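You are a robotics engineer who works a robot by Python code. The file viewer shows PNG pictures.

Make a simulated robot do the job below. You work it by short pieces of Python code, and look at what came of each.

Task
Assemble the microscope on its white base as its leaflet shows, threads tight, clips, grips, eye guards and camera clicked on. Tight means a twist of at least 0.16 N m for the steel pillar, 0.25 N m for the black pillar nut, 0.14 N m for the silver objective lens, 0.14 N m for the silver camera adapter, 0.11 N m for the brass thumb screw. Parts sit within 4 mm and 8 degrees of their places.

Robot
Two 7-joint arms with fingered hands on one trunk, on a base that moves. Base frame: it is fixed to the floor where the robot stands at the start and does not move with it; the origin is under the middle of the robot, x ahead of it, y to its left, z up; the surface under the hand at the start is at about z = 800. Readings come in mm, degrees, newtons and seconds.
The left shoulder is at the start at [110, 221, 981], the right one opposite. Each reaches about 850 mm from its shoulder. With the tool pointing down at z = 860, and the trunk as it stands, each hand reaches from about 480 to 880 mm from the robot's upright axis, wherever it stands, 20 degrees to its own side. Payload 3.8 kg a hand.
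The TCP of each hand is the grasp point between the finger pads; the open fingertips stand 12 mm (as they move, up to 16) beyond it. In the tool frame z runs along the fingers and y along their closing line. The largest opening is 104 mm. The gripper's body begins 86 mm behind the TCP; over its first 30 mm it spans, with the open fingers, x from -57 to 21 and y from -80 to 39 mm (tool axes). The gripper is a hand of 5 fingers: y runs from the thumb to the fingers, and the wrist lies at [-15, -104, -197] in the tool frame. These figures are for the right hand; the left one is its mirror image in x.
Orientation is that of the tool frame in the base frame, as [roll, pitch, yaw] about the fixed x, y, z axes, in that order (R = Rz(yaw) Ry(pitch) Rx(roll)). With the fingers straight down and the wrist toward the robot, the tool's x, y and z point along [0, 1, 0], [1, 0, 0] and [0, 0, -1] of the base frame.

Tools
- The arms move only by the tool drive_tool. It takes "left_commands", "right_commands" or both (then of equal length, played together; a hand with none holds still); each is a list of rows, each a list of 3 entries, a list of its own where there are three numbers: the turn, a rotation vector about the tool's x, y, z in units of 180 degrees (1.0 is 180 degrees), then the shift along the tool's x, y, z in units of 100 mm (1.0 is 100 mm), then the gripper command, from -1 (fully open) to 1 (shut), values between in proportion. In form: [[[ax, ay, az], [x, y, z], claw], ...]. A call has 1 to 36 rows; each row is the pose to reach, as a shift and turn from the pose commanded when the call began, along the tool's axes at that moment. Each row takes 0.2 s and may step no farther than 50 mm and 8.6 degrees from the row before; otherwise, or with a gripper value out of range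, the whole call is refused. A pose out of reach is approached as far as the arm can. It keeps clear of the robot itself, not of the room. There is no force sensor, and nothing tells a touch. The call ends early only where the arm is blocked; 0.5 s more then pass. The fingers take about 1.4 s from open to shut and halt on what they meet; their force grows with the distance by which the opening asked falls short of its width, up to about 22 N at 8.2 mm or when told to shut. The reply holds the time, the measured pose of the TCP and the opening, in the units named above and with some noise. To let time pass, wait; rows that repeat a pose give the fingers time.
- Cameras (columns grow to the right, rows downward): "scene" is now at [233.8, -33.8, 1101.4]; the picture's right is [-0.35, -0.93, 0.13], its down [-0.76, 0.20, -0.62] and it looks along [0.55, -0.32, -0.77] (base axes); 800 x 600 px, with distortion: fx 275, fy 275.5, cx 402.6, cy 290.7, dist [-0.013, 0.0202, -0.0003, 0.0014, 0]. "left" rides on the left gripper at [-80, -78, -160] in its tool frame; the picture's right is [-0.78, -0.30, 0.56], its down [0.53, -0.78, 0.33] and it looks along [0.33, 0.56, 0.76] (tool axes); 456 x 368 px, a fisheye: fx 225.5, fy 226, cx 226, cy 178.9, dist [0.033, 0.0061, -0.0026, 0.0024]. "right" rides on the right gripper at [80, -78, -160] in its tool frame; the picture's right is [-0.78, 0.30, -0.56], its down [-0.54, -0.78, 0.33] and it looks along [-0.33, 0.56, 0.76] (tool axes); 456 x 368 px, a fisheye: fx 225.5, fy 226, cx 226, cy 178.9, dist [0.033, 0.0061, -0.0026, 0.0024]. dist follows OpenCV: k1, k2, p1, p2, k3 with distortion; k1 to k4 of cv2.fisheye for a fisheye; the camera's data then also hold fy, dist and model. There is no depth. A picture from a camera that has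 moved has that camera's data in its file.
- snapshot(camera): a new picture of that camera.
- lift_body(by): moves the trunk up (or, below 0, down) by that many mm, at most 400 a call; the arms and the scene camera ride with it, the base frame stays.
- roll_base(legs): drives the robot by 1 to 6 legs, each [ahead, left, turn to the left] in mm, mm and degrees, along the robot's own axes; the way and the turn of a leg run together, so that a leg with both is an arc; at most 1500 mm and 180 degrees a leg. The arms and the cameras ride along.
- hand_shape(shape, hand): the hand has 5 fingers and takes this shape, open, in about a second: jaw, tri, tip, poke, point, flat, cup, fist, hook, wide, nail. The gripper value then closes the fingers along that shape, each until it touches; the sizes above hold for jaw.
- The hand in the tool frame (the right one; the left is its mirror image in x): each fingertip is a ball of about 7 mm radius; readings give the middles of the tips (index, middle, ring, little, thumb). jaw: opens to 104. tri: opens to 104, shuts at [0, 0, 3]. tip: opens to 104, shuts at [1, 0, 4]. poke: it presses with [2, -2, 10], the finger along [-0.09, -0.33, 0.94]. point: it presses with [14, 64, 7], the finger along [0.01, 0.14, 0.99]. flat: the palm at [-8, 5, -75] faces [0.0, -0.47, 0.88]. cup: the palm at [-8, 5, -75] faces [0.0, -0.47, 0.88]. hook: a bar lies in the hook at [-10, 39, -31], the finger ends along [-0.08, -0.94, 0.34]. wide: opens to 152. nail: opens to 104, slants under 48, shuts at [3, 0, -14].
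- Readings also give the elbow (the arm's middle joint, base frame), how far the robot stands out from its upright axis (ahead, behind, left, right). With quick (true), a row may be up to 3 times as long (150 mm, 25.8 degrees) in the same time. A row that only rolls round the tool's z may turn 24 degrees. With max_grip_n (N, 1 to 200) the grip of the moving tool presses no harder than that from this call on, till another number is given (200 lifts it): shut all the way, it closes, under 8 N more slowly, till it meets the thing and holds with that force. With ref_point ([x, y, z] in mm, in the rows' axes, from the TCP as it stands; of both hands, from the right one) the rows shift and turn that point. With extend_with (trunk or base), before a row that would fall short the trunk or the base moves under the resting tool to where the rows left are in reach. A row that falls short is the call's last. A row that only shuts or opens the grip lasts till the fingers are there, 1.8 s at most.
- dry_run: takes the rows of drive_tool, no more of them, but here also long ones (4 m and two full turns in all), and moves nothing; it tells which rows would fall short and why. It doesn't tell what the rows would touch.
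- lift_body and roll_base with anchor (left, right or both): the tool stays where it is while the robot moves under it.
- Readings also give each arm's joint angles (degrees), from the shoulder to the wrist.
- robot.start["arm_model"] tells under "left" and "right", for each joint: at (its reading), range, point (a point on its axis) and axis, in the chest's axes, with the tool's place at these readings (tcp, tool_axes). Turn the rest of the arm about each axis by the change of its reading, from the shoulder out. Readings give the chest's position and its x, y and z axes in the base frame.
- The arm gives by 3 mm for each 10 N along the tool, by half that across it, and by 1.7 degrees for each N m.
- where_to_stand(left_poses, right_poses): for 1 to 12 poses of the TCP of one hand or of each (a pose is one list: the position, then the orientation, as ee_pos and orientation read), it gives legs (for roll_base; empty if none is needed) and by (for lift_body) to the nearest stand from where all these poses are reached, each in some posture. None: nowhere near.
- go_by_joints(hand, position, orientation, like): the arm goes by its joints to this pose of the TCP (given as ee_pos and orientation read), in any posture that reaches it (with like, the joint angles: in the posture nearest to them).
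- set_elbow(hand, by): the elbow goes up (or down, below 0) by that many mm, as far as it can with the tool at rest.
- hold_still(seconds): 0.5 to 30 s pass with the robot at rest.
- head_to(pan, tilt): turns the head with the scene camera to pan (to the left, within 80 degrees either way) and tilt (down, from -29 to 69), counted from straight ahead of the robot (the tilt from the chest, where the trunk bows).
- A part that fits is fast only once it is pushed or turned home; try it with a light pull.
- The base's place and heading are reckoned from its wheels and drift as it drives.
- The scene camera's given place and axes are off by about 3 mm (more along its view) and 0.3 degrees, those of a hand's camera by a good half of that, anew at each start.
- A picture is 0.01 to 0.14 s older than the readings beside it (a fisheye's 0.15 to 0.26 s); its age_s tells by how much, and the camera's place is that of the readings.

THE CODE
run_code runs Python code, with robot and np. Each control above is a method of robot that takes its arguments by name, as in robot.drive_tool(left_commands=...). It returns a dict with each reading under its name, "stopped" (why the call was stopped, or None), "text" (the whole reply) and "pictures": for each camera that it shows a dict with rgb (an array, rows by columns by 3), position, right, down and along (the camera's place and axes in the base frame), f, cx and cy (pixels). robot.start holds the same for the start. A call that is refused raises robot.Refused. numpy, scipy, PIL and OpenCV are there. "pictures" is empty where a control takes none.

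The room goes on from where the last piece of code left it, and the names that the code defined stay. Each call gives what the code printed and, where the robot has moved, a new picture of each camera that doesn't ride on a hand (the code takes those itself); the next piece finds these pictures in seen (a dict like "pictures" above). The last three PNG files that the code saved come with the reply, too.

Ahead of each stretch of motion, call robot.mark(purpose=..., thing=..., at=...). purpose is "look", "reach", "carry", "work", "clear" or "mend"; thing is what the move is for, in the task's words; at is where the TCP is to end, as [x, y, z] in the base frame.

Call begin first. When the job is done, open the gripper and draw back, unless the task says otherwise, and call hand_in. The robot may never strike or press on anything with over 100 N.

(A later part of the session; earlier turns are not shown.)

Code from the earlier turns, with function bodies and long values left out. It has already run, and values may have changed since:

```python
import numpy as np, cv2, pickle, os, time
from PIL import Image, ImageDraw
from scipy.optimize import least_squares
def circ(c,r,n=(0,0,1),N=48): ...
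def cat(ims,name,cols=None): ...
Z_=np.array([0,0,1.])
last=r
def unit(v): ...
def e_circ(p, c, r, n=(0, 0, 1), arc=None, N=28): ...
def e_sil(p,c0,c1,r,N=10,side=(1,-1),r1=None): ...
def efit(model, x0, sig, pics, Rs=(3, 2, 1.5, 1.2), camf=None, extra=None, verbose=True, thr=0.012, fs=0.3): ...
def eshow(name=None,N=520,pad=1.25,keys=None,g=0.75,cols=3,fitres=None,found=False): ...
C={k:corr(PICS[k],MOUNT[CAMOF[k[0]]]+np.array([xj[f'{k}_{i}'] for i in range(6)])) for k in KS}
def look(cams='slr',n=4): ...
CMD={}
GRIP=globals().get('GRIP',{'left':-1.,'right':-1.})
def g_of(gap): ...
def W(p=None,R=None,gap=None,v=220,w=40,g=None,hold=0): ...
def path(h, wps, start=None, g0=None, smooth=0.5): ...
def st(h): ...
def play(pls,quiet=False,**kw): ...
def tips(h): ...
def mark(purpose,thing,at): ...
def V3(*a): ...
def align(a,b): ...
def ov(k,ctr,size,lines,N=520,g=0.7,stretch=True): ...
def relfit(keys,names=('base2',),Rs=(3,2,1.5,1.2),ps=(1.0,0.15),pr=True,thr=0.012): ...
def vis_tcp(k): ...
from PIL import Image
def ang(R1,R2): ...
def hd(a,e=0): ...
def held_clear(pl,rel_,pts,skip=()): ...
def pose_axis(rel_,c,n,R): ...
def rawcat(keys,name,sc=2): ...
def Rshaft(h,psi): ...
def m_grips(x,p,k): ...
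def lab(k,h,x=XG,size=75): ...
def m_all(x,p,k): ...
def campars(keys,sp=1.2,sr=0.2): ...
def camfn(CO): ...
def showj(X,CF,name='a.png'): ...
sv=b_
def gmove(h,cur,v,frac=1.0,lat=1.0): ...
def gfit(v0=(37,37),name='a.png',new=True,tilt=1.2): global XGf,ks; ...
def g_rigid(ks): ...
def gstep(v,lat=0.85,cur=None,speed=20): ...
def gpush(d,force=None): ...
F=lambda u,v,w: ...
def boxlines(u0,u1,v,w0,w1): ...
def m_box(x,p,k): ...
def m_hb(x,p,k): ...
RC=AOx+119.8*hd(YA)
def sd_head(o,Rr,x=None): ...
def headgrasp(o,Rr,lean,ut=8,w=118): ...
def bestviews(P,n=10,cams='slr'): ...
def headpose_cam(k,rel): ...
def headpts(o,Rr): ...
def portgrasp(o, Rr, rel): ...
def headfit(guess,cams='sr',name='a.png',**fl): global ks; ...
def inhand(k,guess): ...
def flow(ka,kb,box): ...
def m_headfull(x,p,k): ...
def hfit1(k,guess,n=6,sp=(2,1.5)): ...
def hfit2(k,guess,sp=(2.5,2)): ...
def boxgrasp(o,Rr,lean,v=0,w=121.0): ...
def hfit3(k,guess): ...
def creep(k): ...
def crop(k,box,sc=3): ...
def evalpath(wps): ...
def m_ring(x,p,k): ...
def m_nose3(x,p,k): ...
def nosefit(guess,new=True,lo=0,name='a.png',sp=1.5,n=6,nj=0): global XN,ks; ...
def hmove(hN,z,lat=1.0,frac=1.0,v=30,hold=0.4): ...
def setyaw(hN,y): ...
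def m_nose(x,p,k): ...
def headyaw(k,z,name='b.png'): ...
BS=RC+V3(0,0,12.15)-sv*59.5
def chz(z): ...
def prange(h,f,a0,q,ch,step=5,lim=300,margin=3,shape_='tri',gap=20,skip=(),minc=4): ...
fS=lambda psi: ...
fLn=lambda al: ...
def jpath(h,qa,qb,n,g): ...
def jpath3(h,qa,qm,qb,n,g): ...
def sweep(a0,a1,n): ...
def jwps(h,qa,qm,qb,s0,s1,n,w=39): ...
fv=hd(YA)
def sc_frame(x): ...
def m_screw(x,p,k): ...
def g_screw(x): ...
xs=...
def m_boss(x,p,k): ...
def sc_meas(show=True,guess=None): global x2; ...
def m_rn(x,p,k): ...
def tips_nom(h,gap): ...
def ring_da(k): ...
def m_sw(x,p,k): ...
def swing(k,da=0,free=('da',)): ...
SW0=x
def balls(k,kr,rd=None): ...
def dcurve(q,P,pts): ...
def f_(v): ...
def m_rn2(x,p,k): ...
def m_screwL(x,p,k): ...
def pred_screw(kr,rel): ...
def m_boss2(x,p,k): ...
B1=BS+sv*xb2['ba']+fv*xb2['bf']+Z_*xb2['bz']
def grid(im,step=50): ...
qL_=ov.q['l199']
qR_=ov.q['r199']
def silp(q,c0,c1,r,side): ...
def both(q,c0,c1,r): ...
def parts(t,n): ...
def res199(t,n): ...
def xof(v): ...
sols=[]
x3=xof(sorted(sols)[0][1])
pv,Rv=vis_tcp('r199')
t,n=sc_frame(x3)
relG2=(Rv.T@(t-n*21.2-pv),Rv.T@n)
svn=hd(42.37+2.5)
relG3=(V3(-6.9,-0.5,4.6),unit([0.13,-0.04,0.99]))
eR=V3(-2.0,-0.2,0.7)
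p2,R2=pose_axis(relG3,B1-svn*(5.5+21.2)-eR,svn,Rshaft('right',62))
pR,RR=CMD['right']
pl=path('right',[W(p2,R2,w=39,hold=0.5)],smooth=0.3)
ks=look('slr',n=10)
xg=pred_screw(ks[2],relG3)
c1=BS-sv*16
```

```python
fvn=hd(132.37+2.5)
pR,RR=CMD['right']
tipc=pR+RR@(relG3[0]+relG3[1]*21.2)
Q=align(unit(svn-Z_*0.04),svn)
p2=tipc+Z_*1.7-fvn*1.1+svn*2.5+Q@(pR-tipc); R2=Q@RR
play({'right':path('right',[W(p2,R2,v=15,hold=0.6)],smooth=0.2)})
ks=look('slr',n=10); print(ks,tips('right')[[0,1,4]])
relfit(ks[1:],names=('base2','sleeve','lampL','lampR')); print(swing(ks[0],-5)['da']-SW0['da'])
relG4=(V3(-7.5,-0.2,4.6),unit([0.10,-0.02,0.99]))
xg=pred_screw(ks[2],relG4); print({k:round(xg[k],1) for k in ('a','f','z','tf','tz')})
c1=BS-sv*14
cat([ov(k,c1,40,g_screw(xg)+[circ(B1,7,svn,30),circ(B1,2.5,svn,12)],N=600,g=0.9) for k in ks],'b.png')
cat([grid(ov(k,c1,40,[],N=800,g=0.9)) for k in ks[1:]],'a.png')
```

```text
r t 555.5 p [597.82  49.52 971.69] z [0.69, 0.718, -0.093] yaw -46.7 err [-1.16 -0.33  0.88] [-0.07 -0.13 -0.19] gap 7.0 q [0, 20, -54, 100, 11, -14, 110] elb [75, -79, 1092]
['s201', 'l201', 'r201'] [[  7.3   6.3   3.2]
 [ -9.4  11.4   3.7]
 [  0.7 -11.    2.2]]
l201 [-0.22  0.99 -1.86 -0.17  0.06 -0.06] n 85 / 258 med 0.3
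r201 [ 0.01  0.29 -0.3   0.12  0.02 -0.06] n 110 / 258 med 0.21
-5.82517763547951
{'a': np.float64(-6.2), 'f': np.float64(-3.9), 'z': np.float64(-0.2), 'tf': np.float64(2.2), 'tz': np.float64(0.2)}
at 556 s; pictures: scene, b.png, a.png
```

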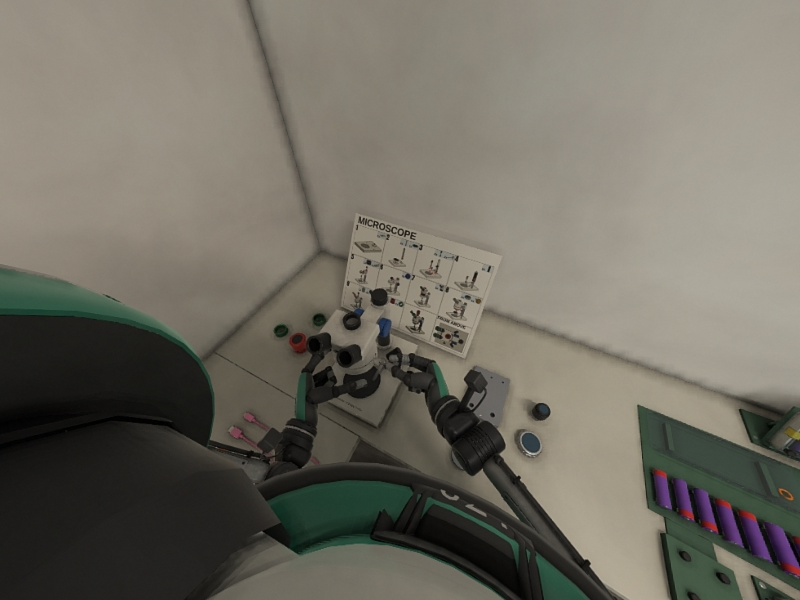

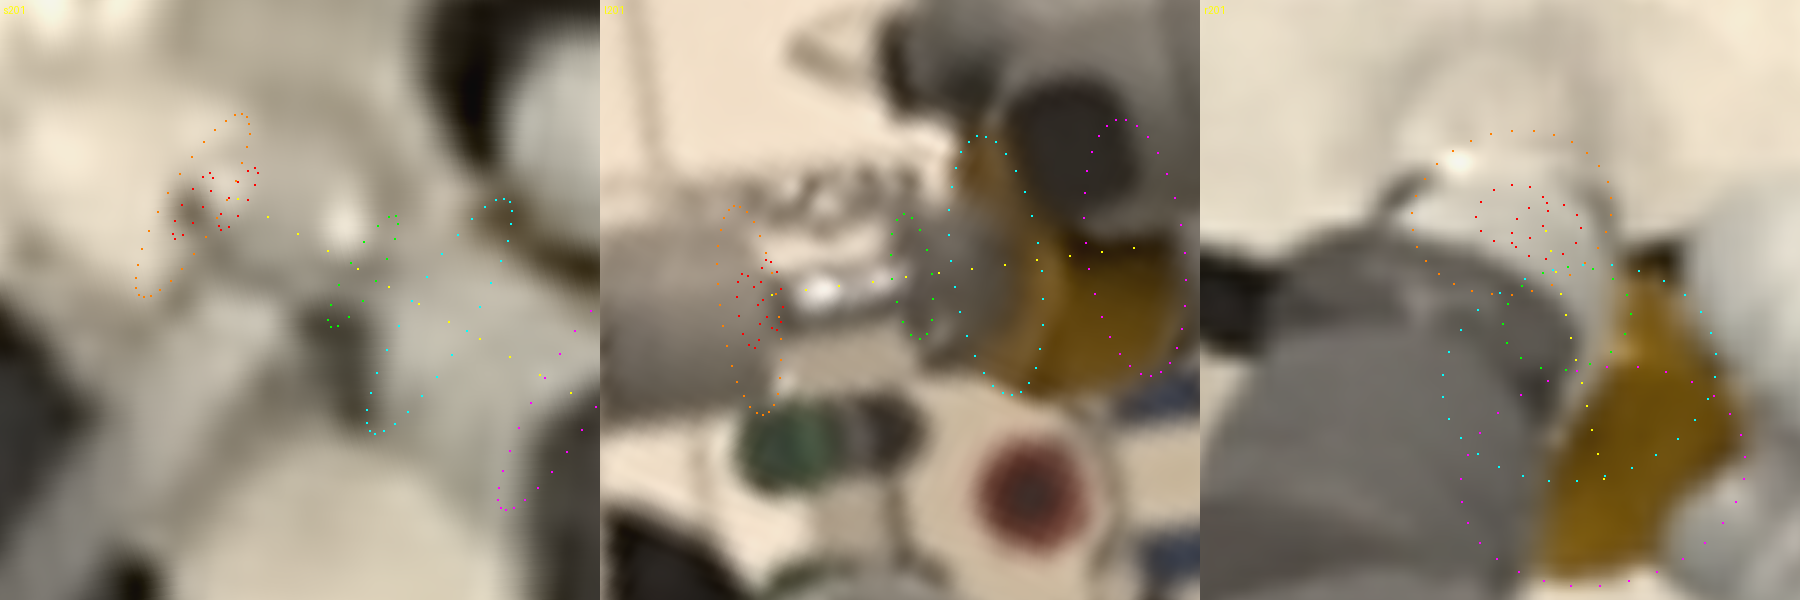

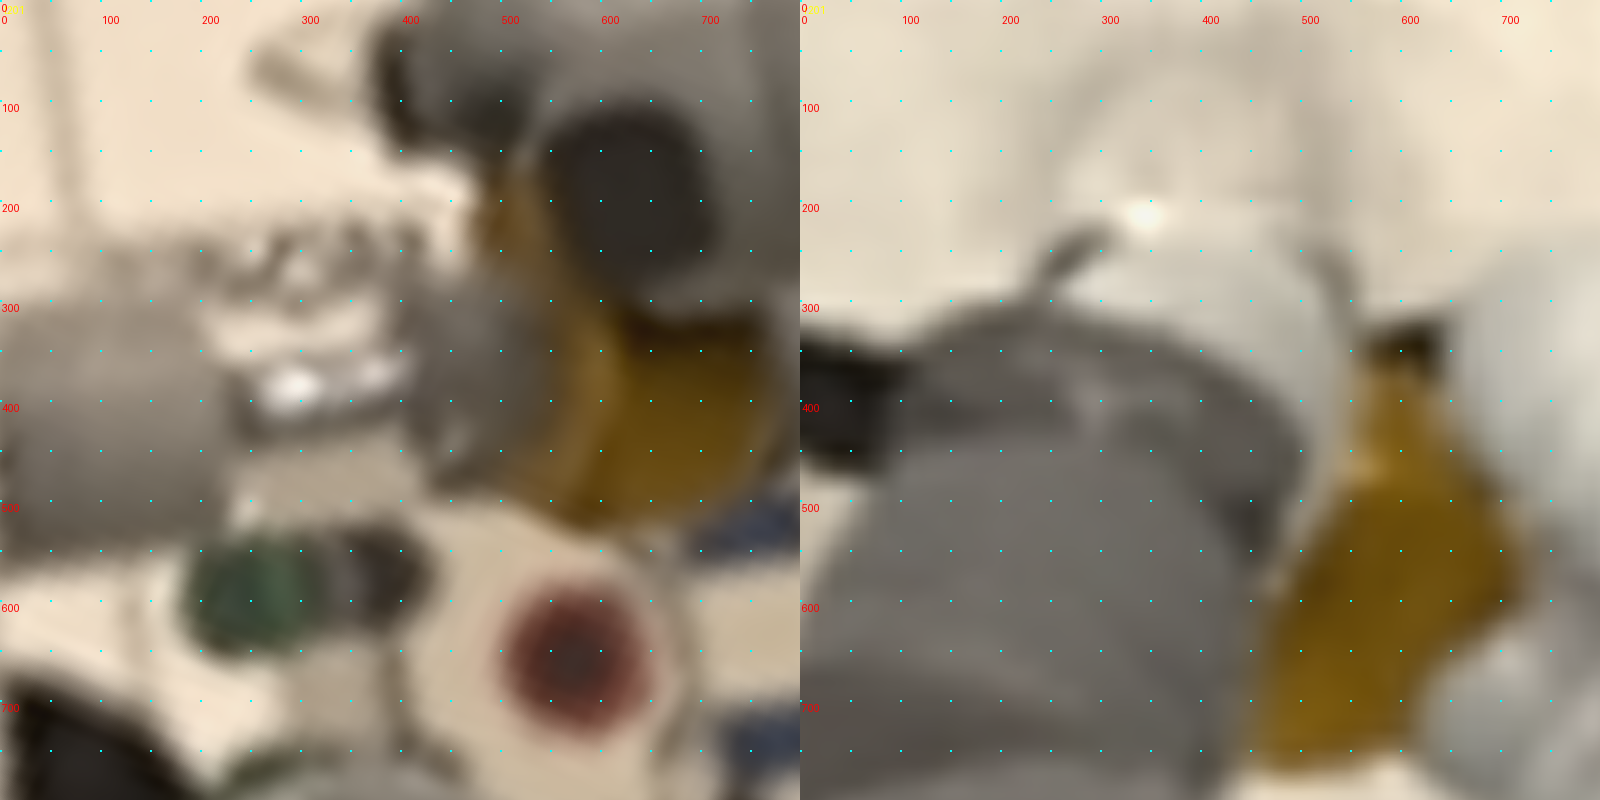

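```python
rawcat(['r200','r201'],'b.png',2)
def m_rn3(x,p,k):
    c=RC+sv*x['da']+fv*x['df']+Z_*x['dz']
    return [e_sil(p,c+Z_*28,c+Z_*70,46,N=10), e_circ(p,c+Z_*24.3,46.5,arc=(-70,70),N=30)]
out={}
for k in ('r200','r201'):
    out[k]=efit(m_rn3,dict(da=-5.5,df=0,dz=0),dict(da=1,df=2,dz=1),{k:C[k]})
    th=-np.degrees(-5.6/120)
    x=efit(m_sw,dict(da=-5.3,df=0,dy=0.2),dict(da=1.5,df=2),{k:C[k]}); ims=eshow(None,N=600)
    xg=pred_screw(k,relG4); print(k,{q:round(xg[q],2) for q in ('a','f','z')})
cat(ims,'a.png')
```

```text
da=-5.43±0.41 df=0.99±0.09 dz=-0.15±0.31
   {'r200': (34, 35, 0.15)}
da=-5.23±0.27 df=2.20±0.09
   {'r200': (70, 86, 0.26)}
r200 {'a': np.float64(-9.01), 'f': np.float64(-1.77), 'z': np.float64(-1.82)}
da=-5.35±0.41 df=0.80±0.09 dz=0.02±0.30
   {'r201': (35, 35, 0.19)}
da=-5.54±0.30 df=2.07±0.09
   {'r201': (70, 86, 0.26)}
r201 {'a': np.float64(-6.18), 'f': np.float64(-3.88), 'z': np.float64(-0.18)}
at 556 s; pictures: b.png, a.png
```

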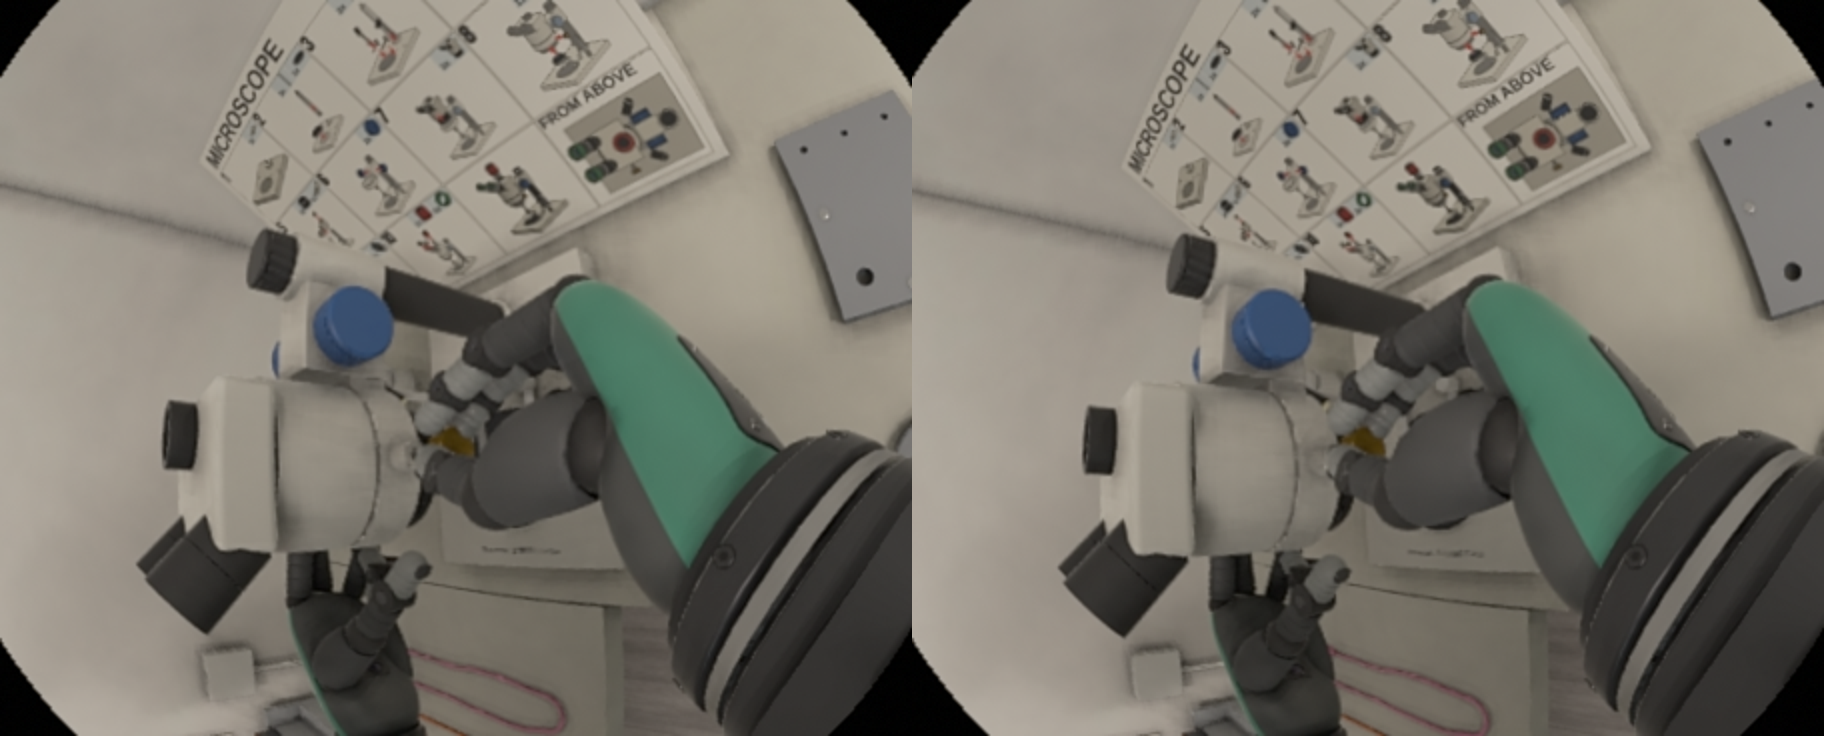

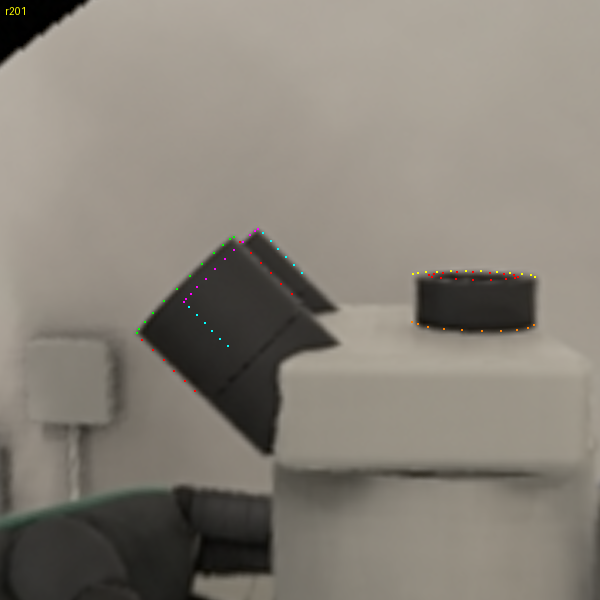

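```python
pR,RR=CMD['right']
mark('work','brass thumb screw',pR+svn*6)
p1=pR+fvn*1.0-Z_*0.2
play({'right':[(p1,RR,GRIP['right'])]*2+path('right',[W(p1+svn*5.0,v=10,hold=0.6)],start=(p1,RR),smooth=0.2)})
def look3(sz=40,c1=None,name='a.png'):
    ks=look('slr',n=8); relfit(ks[1:],names=('base2','sleeve','lampL','lampR'),pr=False)
    print(ks,'tipsR',tips('right')[[0,1,4]].ravel(),'gapL',last['left_finger_gap'],'swing %.2f'%(swing(ks[0],look3.da)['da']-SW0['da']))
    c1=BS-sv*14 if c1 is None else c1
    cat([grid(ov(k,c1,sz,[],N=800,g=0.9)) for k in ks[1:]],name); return ks
look3.da=-5
ks=look3()
xg=pred_screw(ks[2],relG4); print({q:round(xg[q],2) for q in ('a','f','z')})
```

```text
r t 557.4 p [600.4   53.93 970.49] z [0.691, 0.717, -0.094] yaw -46.8 err [-1.42 -0.15 -0.12] [-0.02 -0.05 -0.29] gap 7.0 q [0, 19, -54, 100, 10, -14, 110] elb [77, -74, 1089]
['s202', 'l202', 'r202'] tipsR [  7.3   6.3   3.2  -9.4  11.4   3.7   0.7 -11.    2.2] gapL 96.1 swing -5.72
{'a': np.float64(-1.19), 'f': np.float64(-2.18), 'z': np.float64(-0.69)}
at 557 s; pictures: scene, a.png
```

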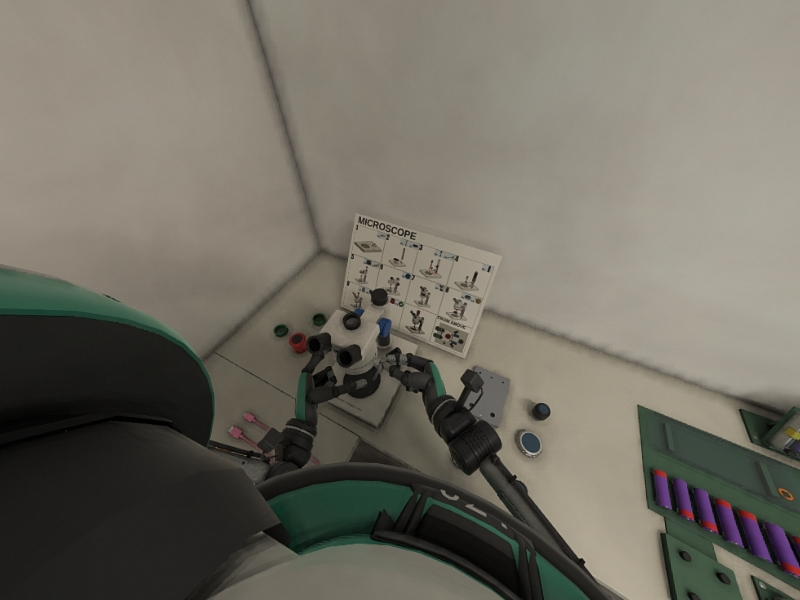

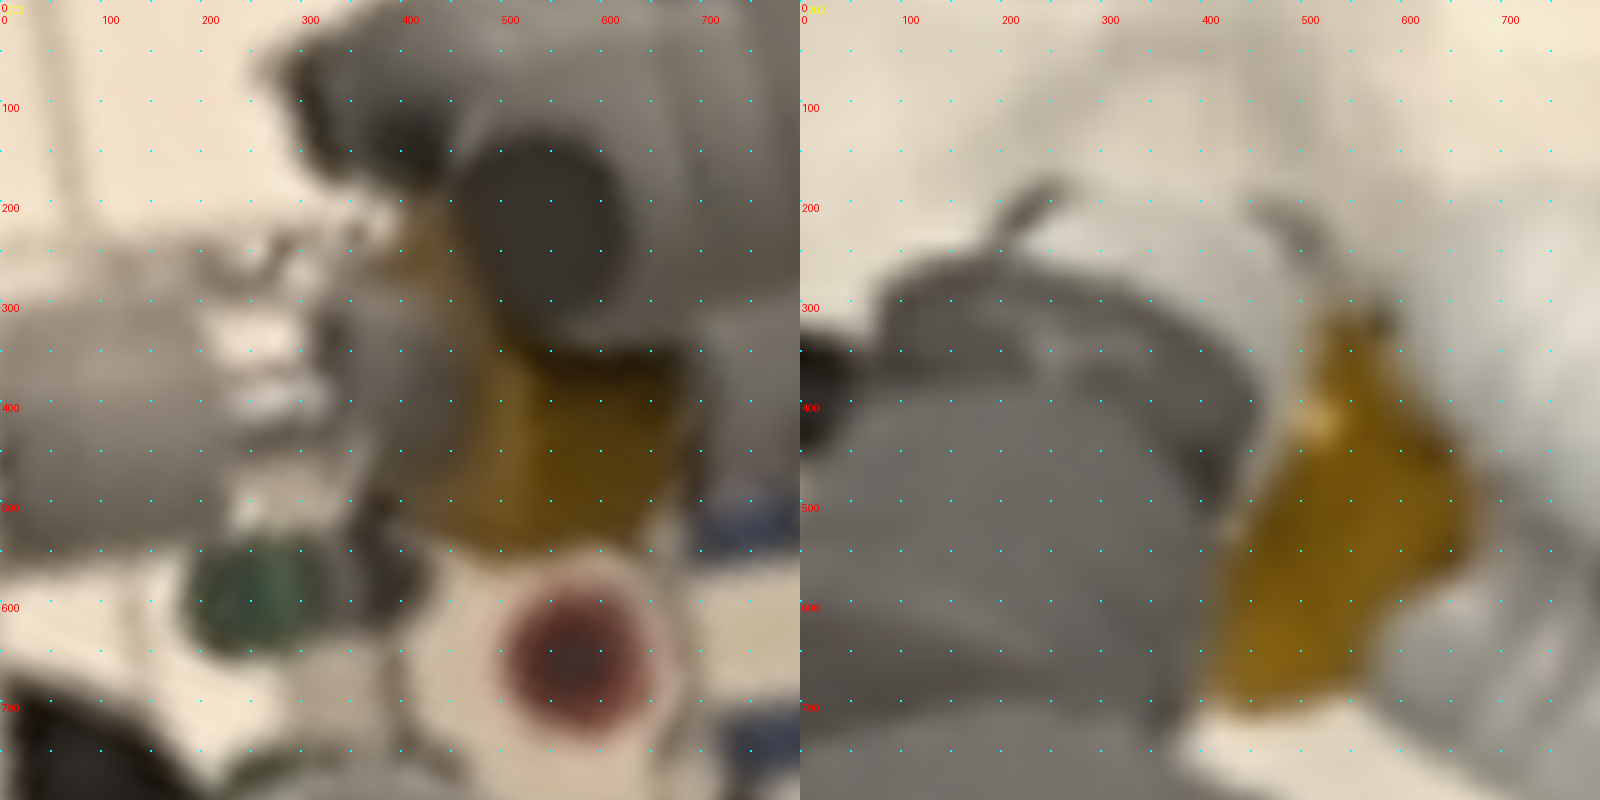

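```python
pR,RR=CMD['right']
play({'right':path('right',[W(pR+svn*2.5,v=8,hold=0.6)],smooth=0.2)})
ks=look3()
xg=pred_screw(ks[2],relG4); print({q:round(xg[q],2) for q in ('a','f','z')})
```

```text
r t 558.7 p [602.29  56.34 971.69] z [0.691, 0.717, -0.094] yaw -46.8 err [-1.3   0.5   1.08] [-0.02 -0.05 -0.29] gap 6.7 q [0, 19, -54, 99, 10, -15, 110] elb [81, -74, 1092]
['s203', 'l203', 'r203'] tipsR [  7.3   6.3   3.2  -9.4  11.4   3.7   1.5 -11.6   2.3] gapL 96.1 swing -5.79
{'a': np.float64(0.96), 'f': np.float64(-1.96), 'z': np.float64(-0.84)}
at 559 s; pictures: scene, a.png
```

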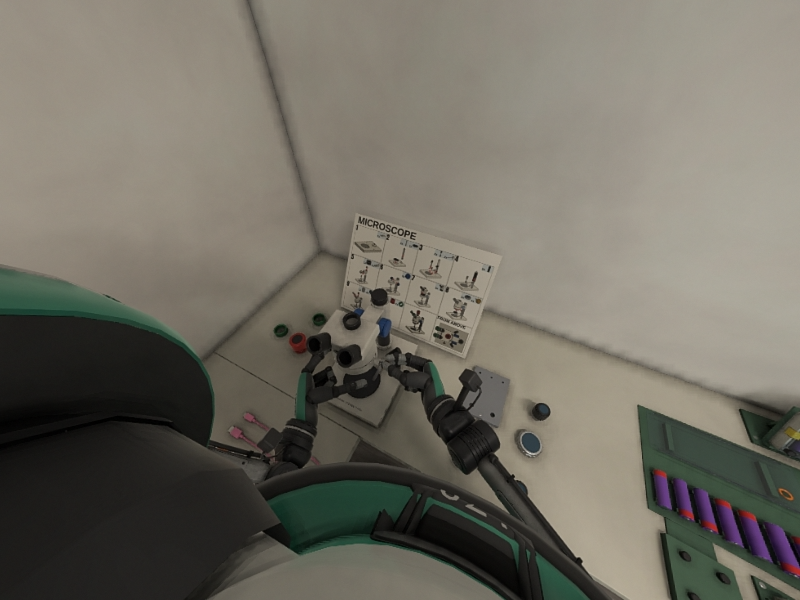

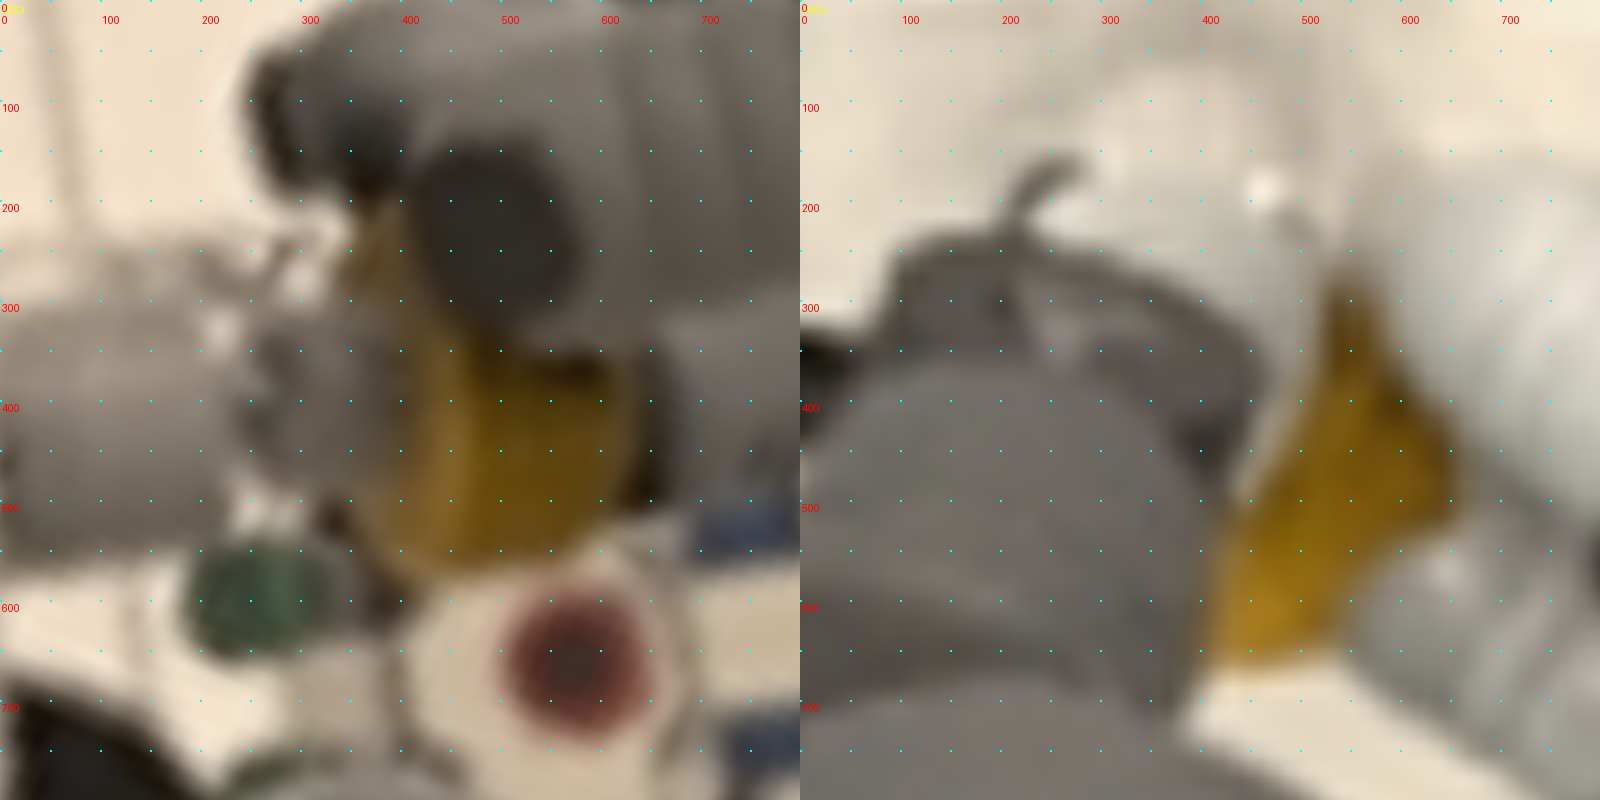

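```python
pR,RR=CMD['right']
play({'right':path('right',[W(pR+svn*1.8,v=8,hold=0.6)],smooth=0.2)})
ks=look3()
xg=pred_screw(ks[2],relG4); print({q:round(xg[q],2) for q in ('a','f','z')})
```

```text
r t 560.4 p [602.28  58.14 971.49] z [0.69, 0.718, -0.093] yaw -46.7 err [-2.59  1.03  0.88] [-0.07 -0.13 -0.19] gap 6.6 q [0, 18, -54, 99, 10, -15, 110] elb [81, -71, 1090]
['s204', 'l204', 'r204'] tipsR [  7.9   7.4   3.2  -7.6   8.8   3.5   0.4 -11.4   2.4] gapL 102.3 swing -0.13
{'a': np.float64(2.79), 'f': np.float64(-1.35), 'z': np.float64(-0.49)}
at 563 s; pictures: scene, a.png
```

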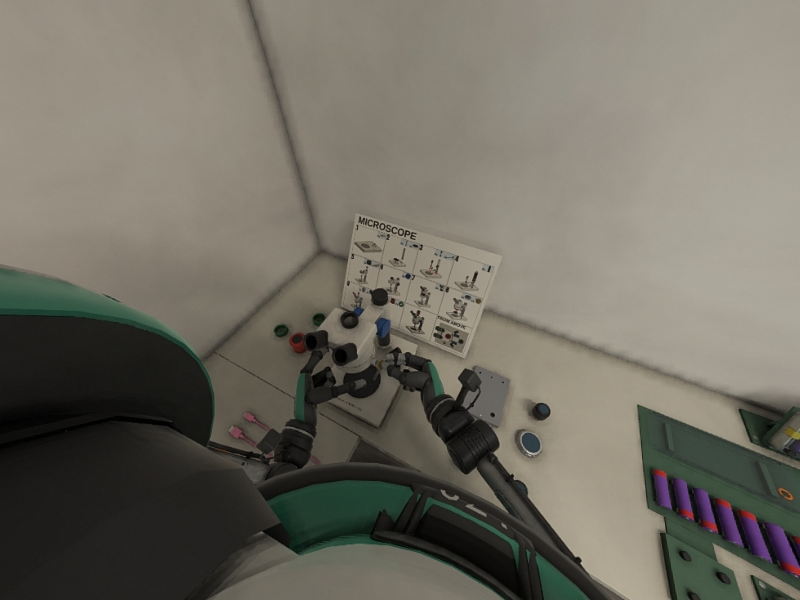

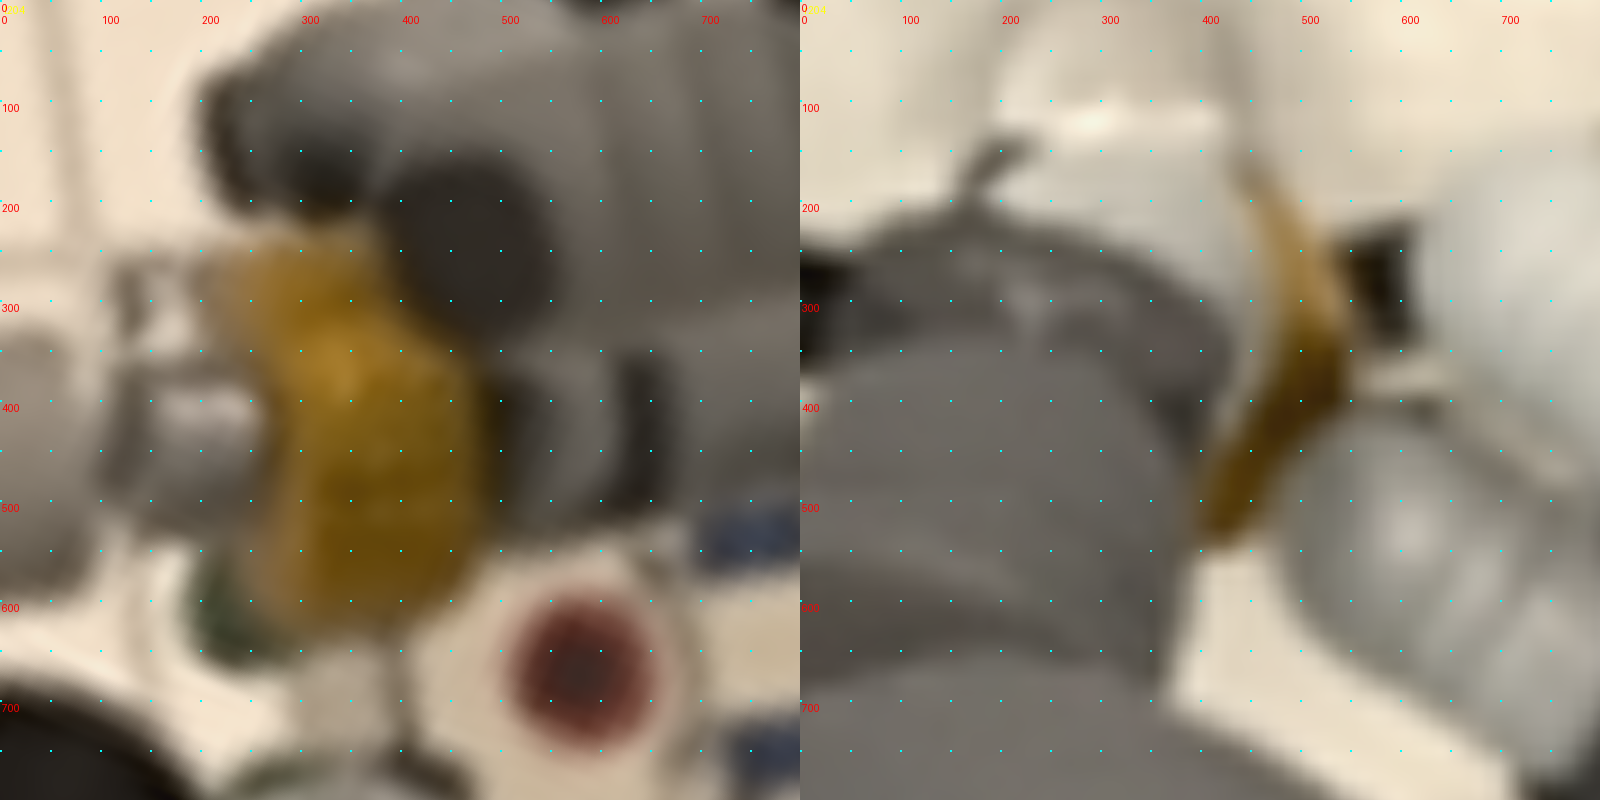

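```python
look3.da=0
ks=look3(60,BS-sv*8); st('left'); st('right'); print(tips('left')[[0,1,4]])
print(swing(ks[0],0,('da','df','dy')))
for a,b in (('s186',ks[0]),('s203',ks[0]),('s186','s203')):
    print(a,b,'base',flow(a,b,(358,408,392,432)),'holder',flow(a,b,(488,385,515,430)),'nut',flow(a,b,(367,285,392,308)))
def dimg(a,b,box=(270,460,260,470),sc=4):
    d=np.clip(128+3*(C[b]['rgb'].astype(float)-C[a]['rgb'].astype(float)),0,255).astype(np.uint8)[box[0]:box[1],box[2]:box[3]]
    return Image.fromarray(d).resize((d.shape[1]*sc,d.shape[0]*sc),Image.BICUBIC)
cat([dimg('s186',ks[0]),dimg('s186','s203')],'b.png')
rawcat(ks[1:],'lr.png',2)
```

```text
['s205', 'l205', 'r205'] tipsR [  7.9   7.4   3.2  -7.6   8.8   3.5   0.4 -11.4   2.4] gapL 102.3 swing -0.50
l t 560.4 p [636.65 138.02 962.99] z [0.319, -0.947, -0.05] yaw 18.6 err [-0.84  0.1  -1.63] [-0.19  0.22  0.61] gap 102.3 q [-1, 61, -80, 107, 100, 86, 41] elb [591, 484, 1207]
r t 560.4 p [602.28  58.14 971.49] z [0.69, 0.718, -0.093] yaw -46.7 err [-2.59  1.03  0.88] [-0.07 -0.13 -0.19] gap 6.6 q [0, 18, -54, 99, 10, -15, 110] elb [81, -71, 1090]
[[ -8.9  58.5   2.7]
 [  8.1  59.3   2.5]
 [  0.  -58.2   1.8]]
{'da': np.float64(1.14260030394659), 'df': np.float64(0.7537108710214355), 'dy': np.float64(1.9300043154272901)}
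s186 s205 base [ 0.12 -2.77] holder [ 0.31 -0.05] nut [0.25 0.39]
s203 s205 base [ 0.39 -0.03] holder [-0.05 -0.09] nut [ 0.21 -0.09]
s186 s203 base [-0.4  -2.75] holder [0.22 0.12] nut [0.05 0.45]
at 568 s; pictures: a.png, b.png, lr.png
```

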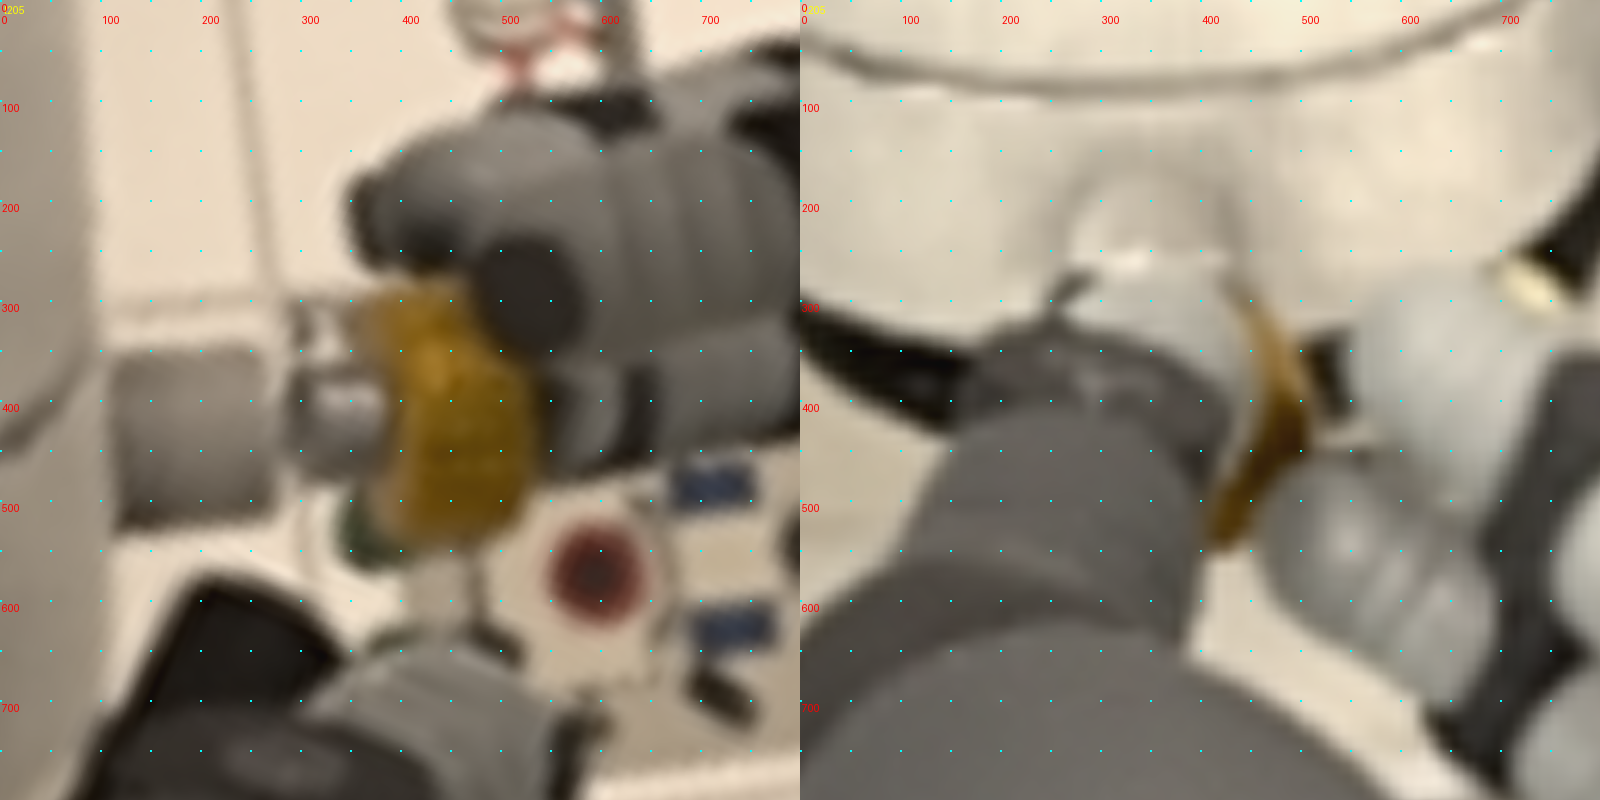

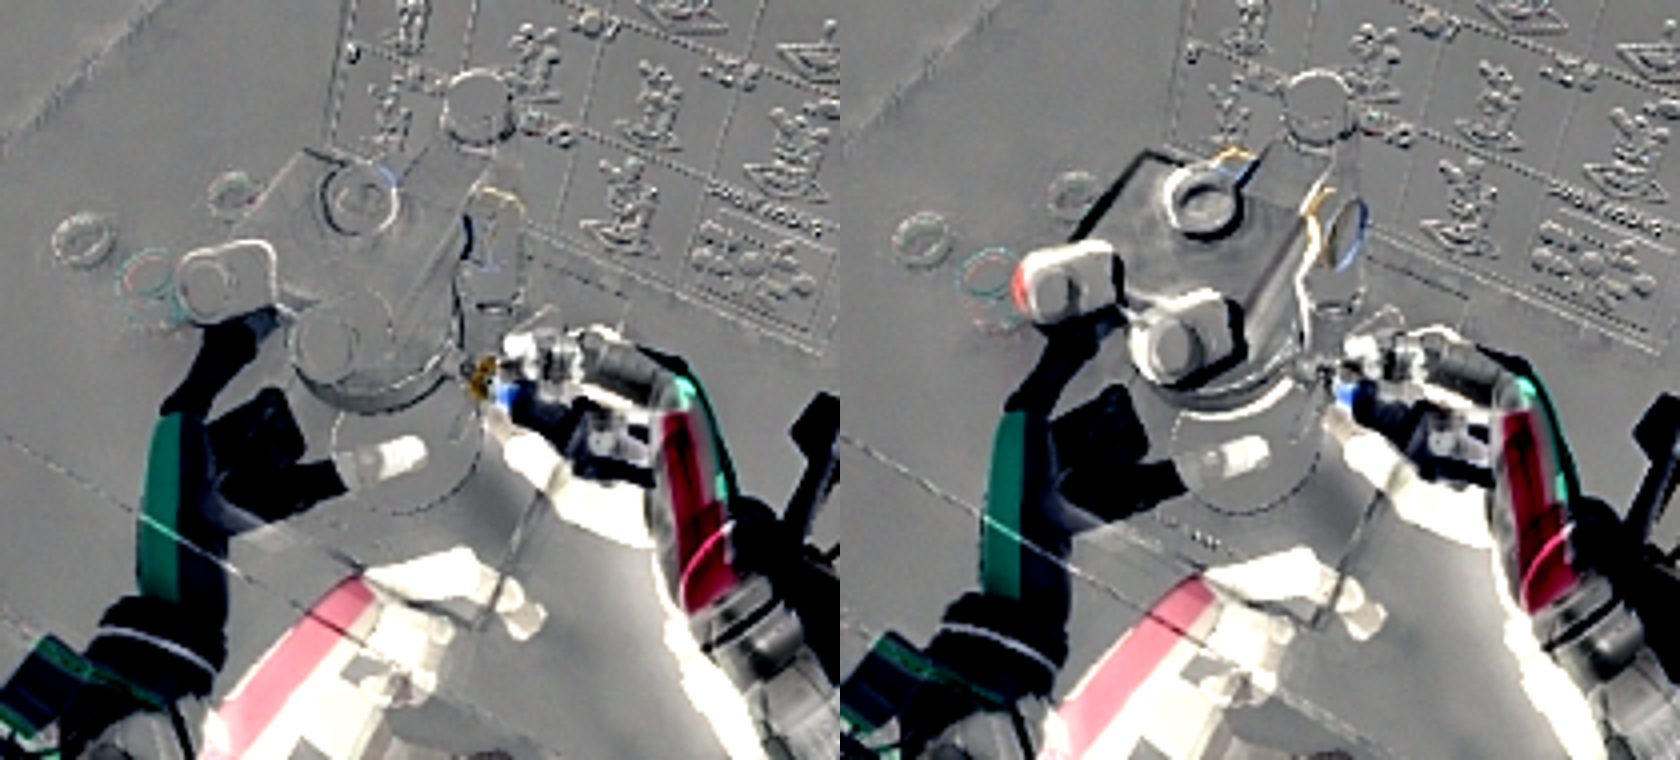

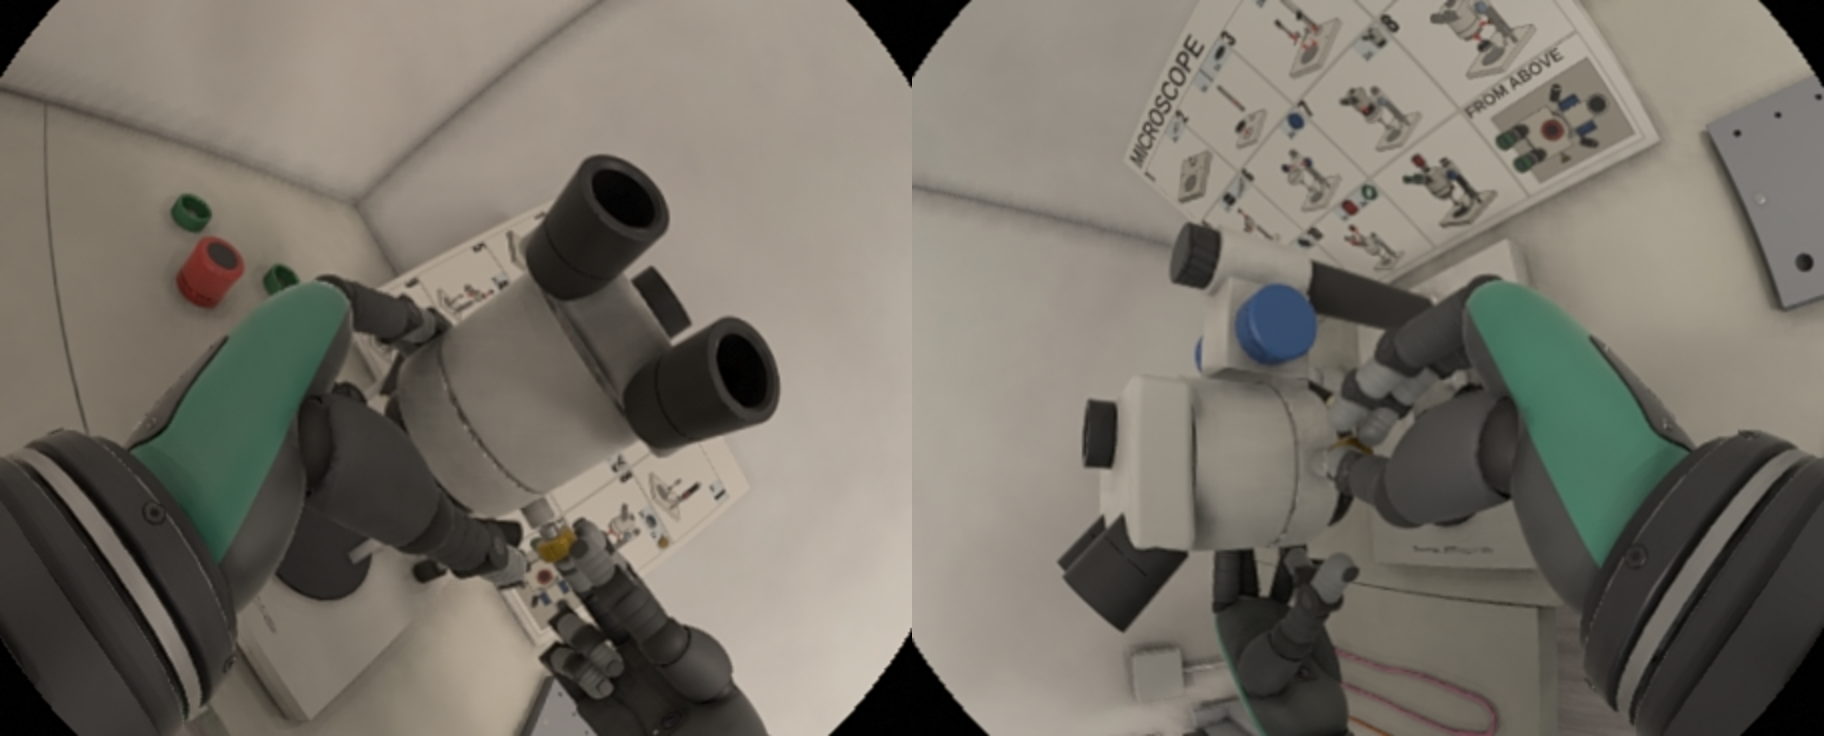

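```python
pR,RR=CMD['right']; pL,RL=CMD['left']
mark('clear','focus arm',pL+sv*12)
plL=[(pL,RL,GRIP['left'])]+path('left',[W(pL+sv*12,v=14,hold=0.5)],smooth=0.3)
play({'right':[(pR,RR,g_of(20)),(pR,RR,g_of(32))],'left':plL})
look3.da=1
ks=look3(60,BS-sv*8); print(tips('left')[[0,1,4]])
print(swing(ks[0],1,('da','df','dy')))
print('base',flow('s191',ks[0],(358,408,392,432)),'holder',flow('s191',ks[0],(488,385,515,430)),'nut',flow('s191',ks[0],(367,285,392,308)))
cat([dimg('s191',ks[0])],'b.png')
```

```text
r t 570.8 p [604.38  57.95 970.29] z [0.691, 0.717, -0.094] yaw -46.8 err [-0.49  0.84 -0.32] [-0.02 -0.05 -0.29] gap 30.3 q [0, 18, -54, 99, 10, -15, 110] elb [80, -72, 1092]
l t 570.8 p [645.41 145.47 963.59] z [0.309, -0.95, -0.05] yaw 18.0 err [-0.94 -0.54 -1.03] [-0.2   0.24  0.01] gap 100.2 q [-1, 62, -80, 107, 100, 85, 43] elb [593, 486, 1216]
['s206', 'l206', 'r206'] tipsR [  8.6  23.5   3.9  -7.5  22.7   3.9  -0.3 -22.4   3.2] gapL 100.2 swing -1.73
[[ -8.9  57.2   3. ]
 [  9.2  56.9   4. ]
 [  0.  -58.2   1.8]]
{'da': np.float64(0.6896974422148259), 'df': np.float64(-1.8747291660478669), 'dy': np.float64(1.7742765936808977)}
base [-0.26 -0.16] holder [ 0.28 -0.12] nut [0.   0.12]
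at 571 s; pictures: scene, a.png, b.png
```

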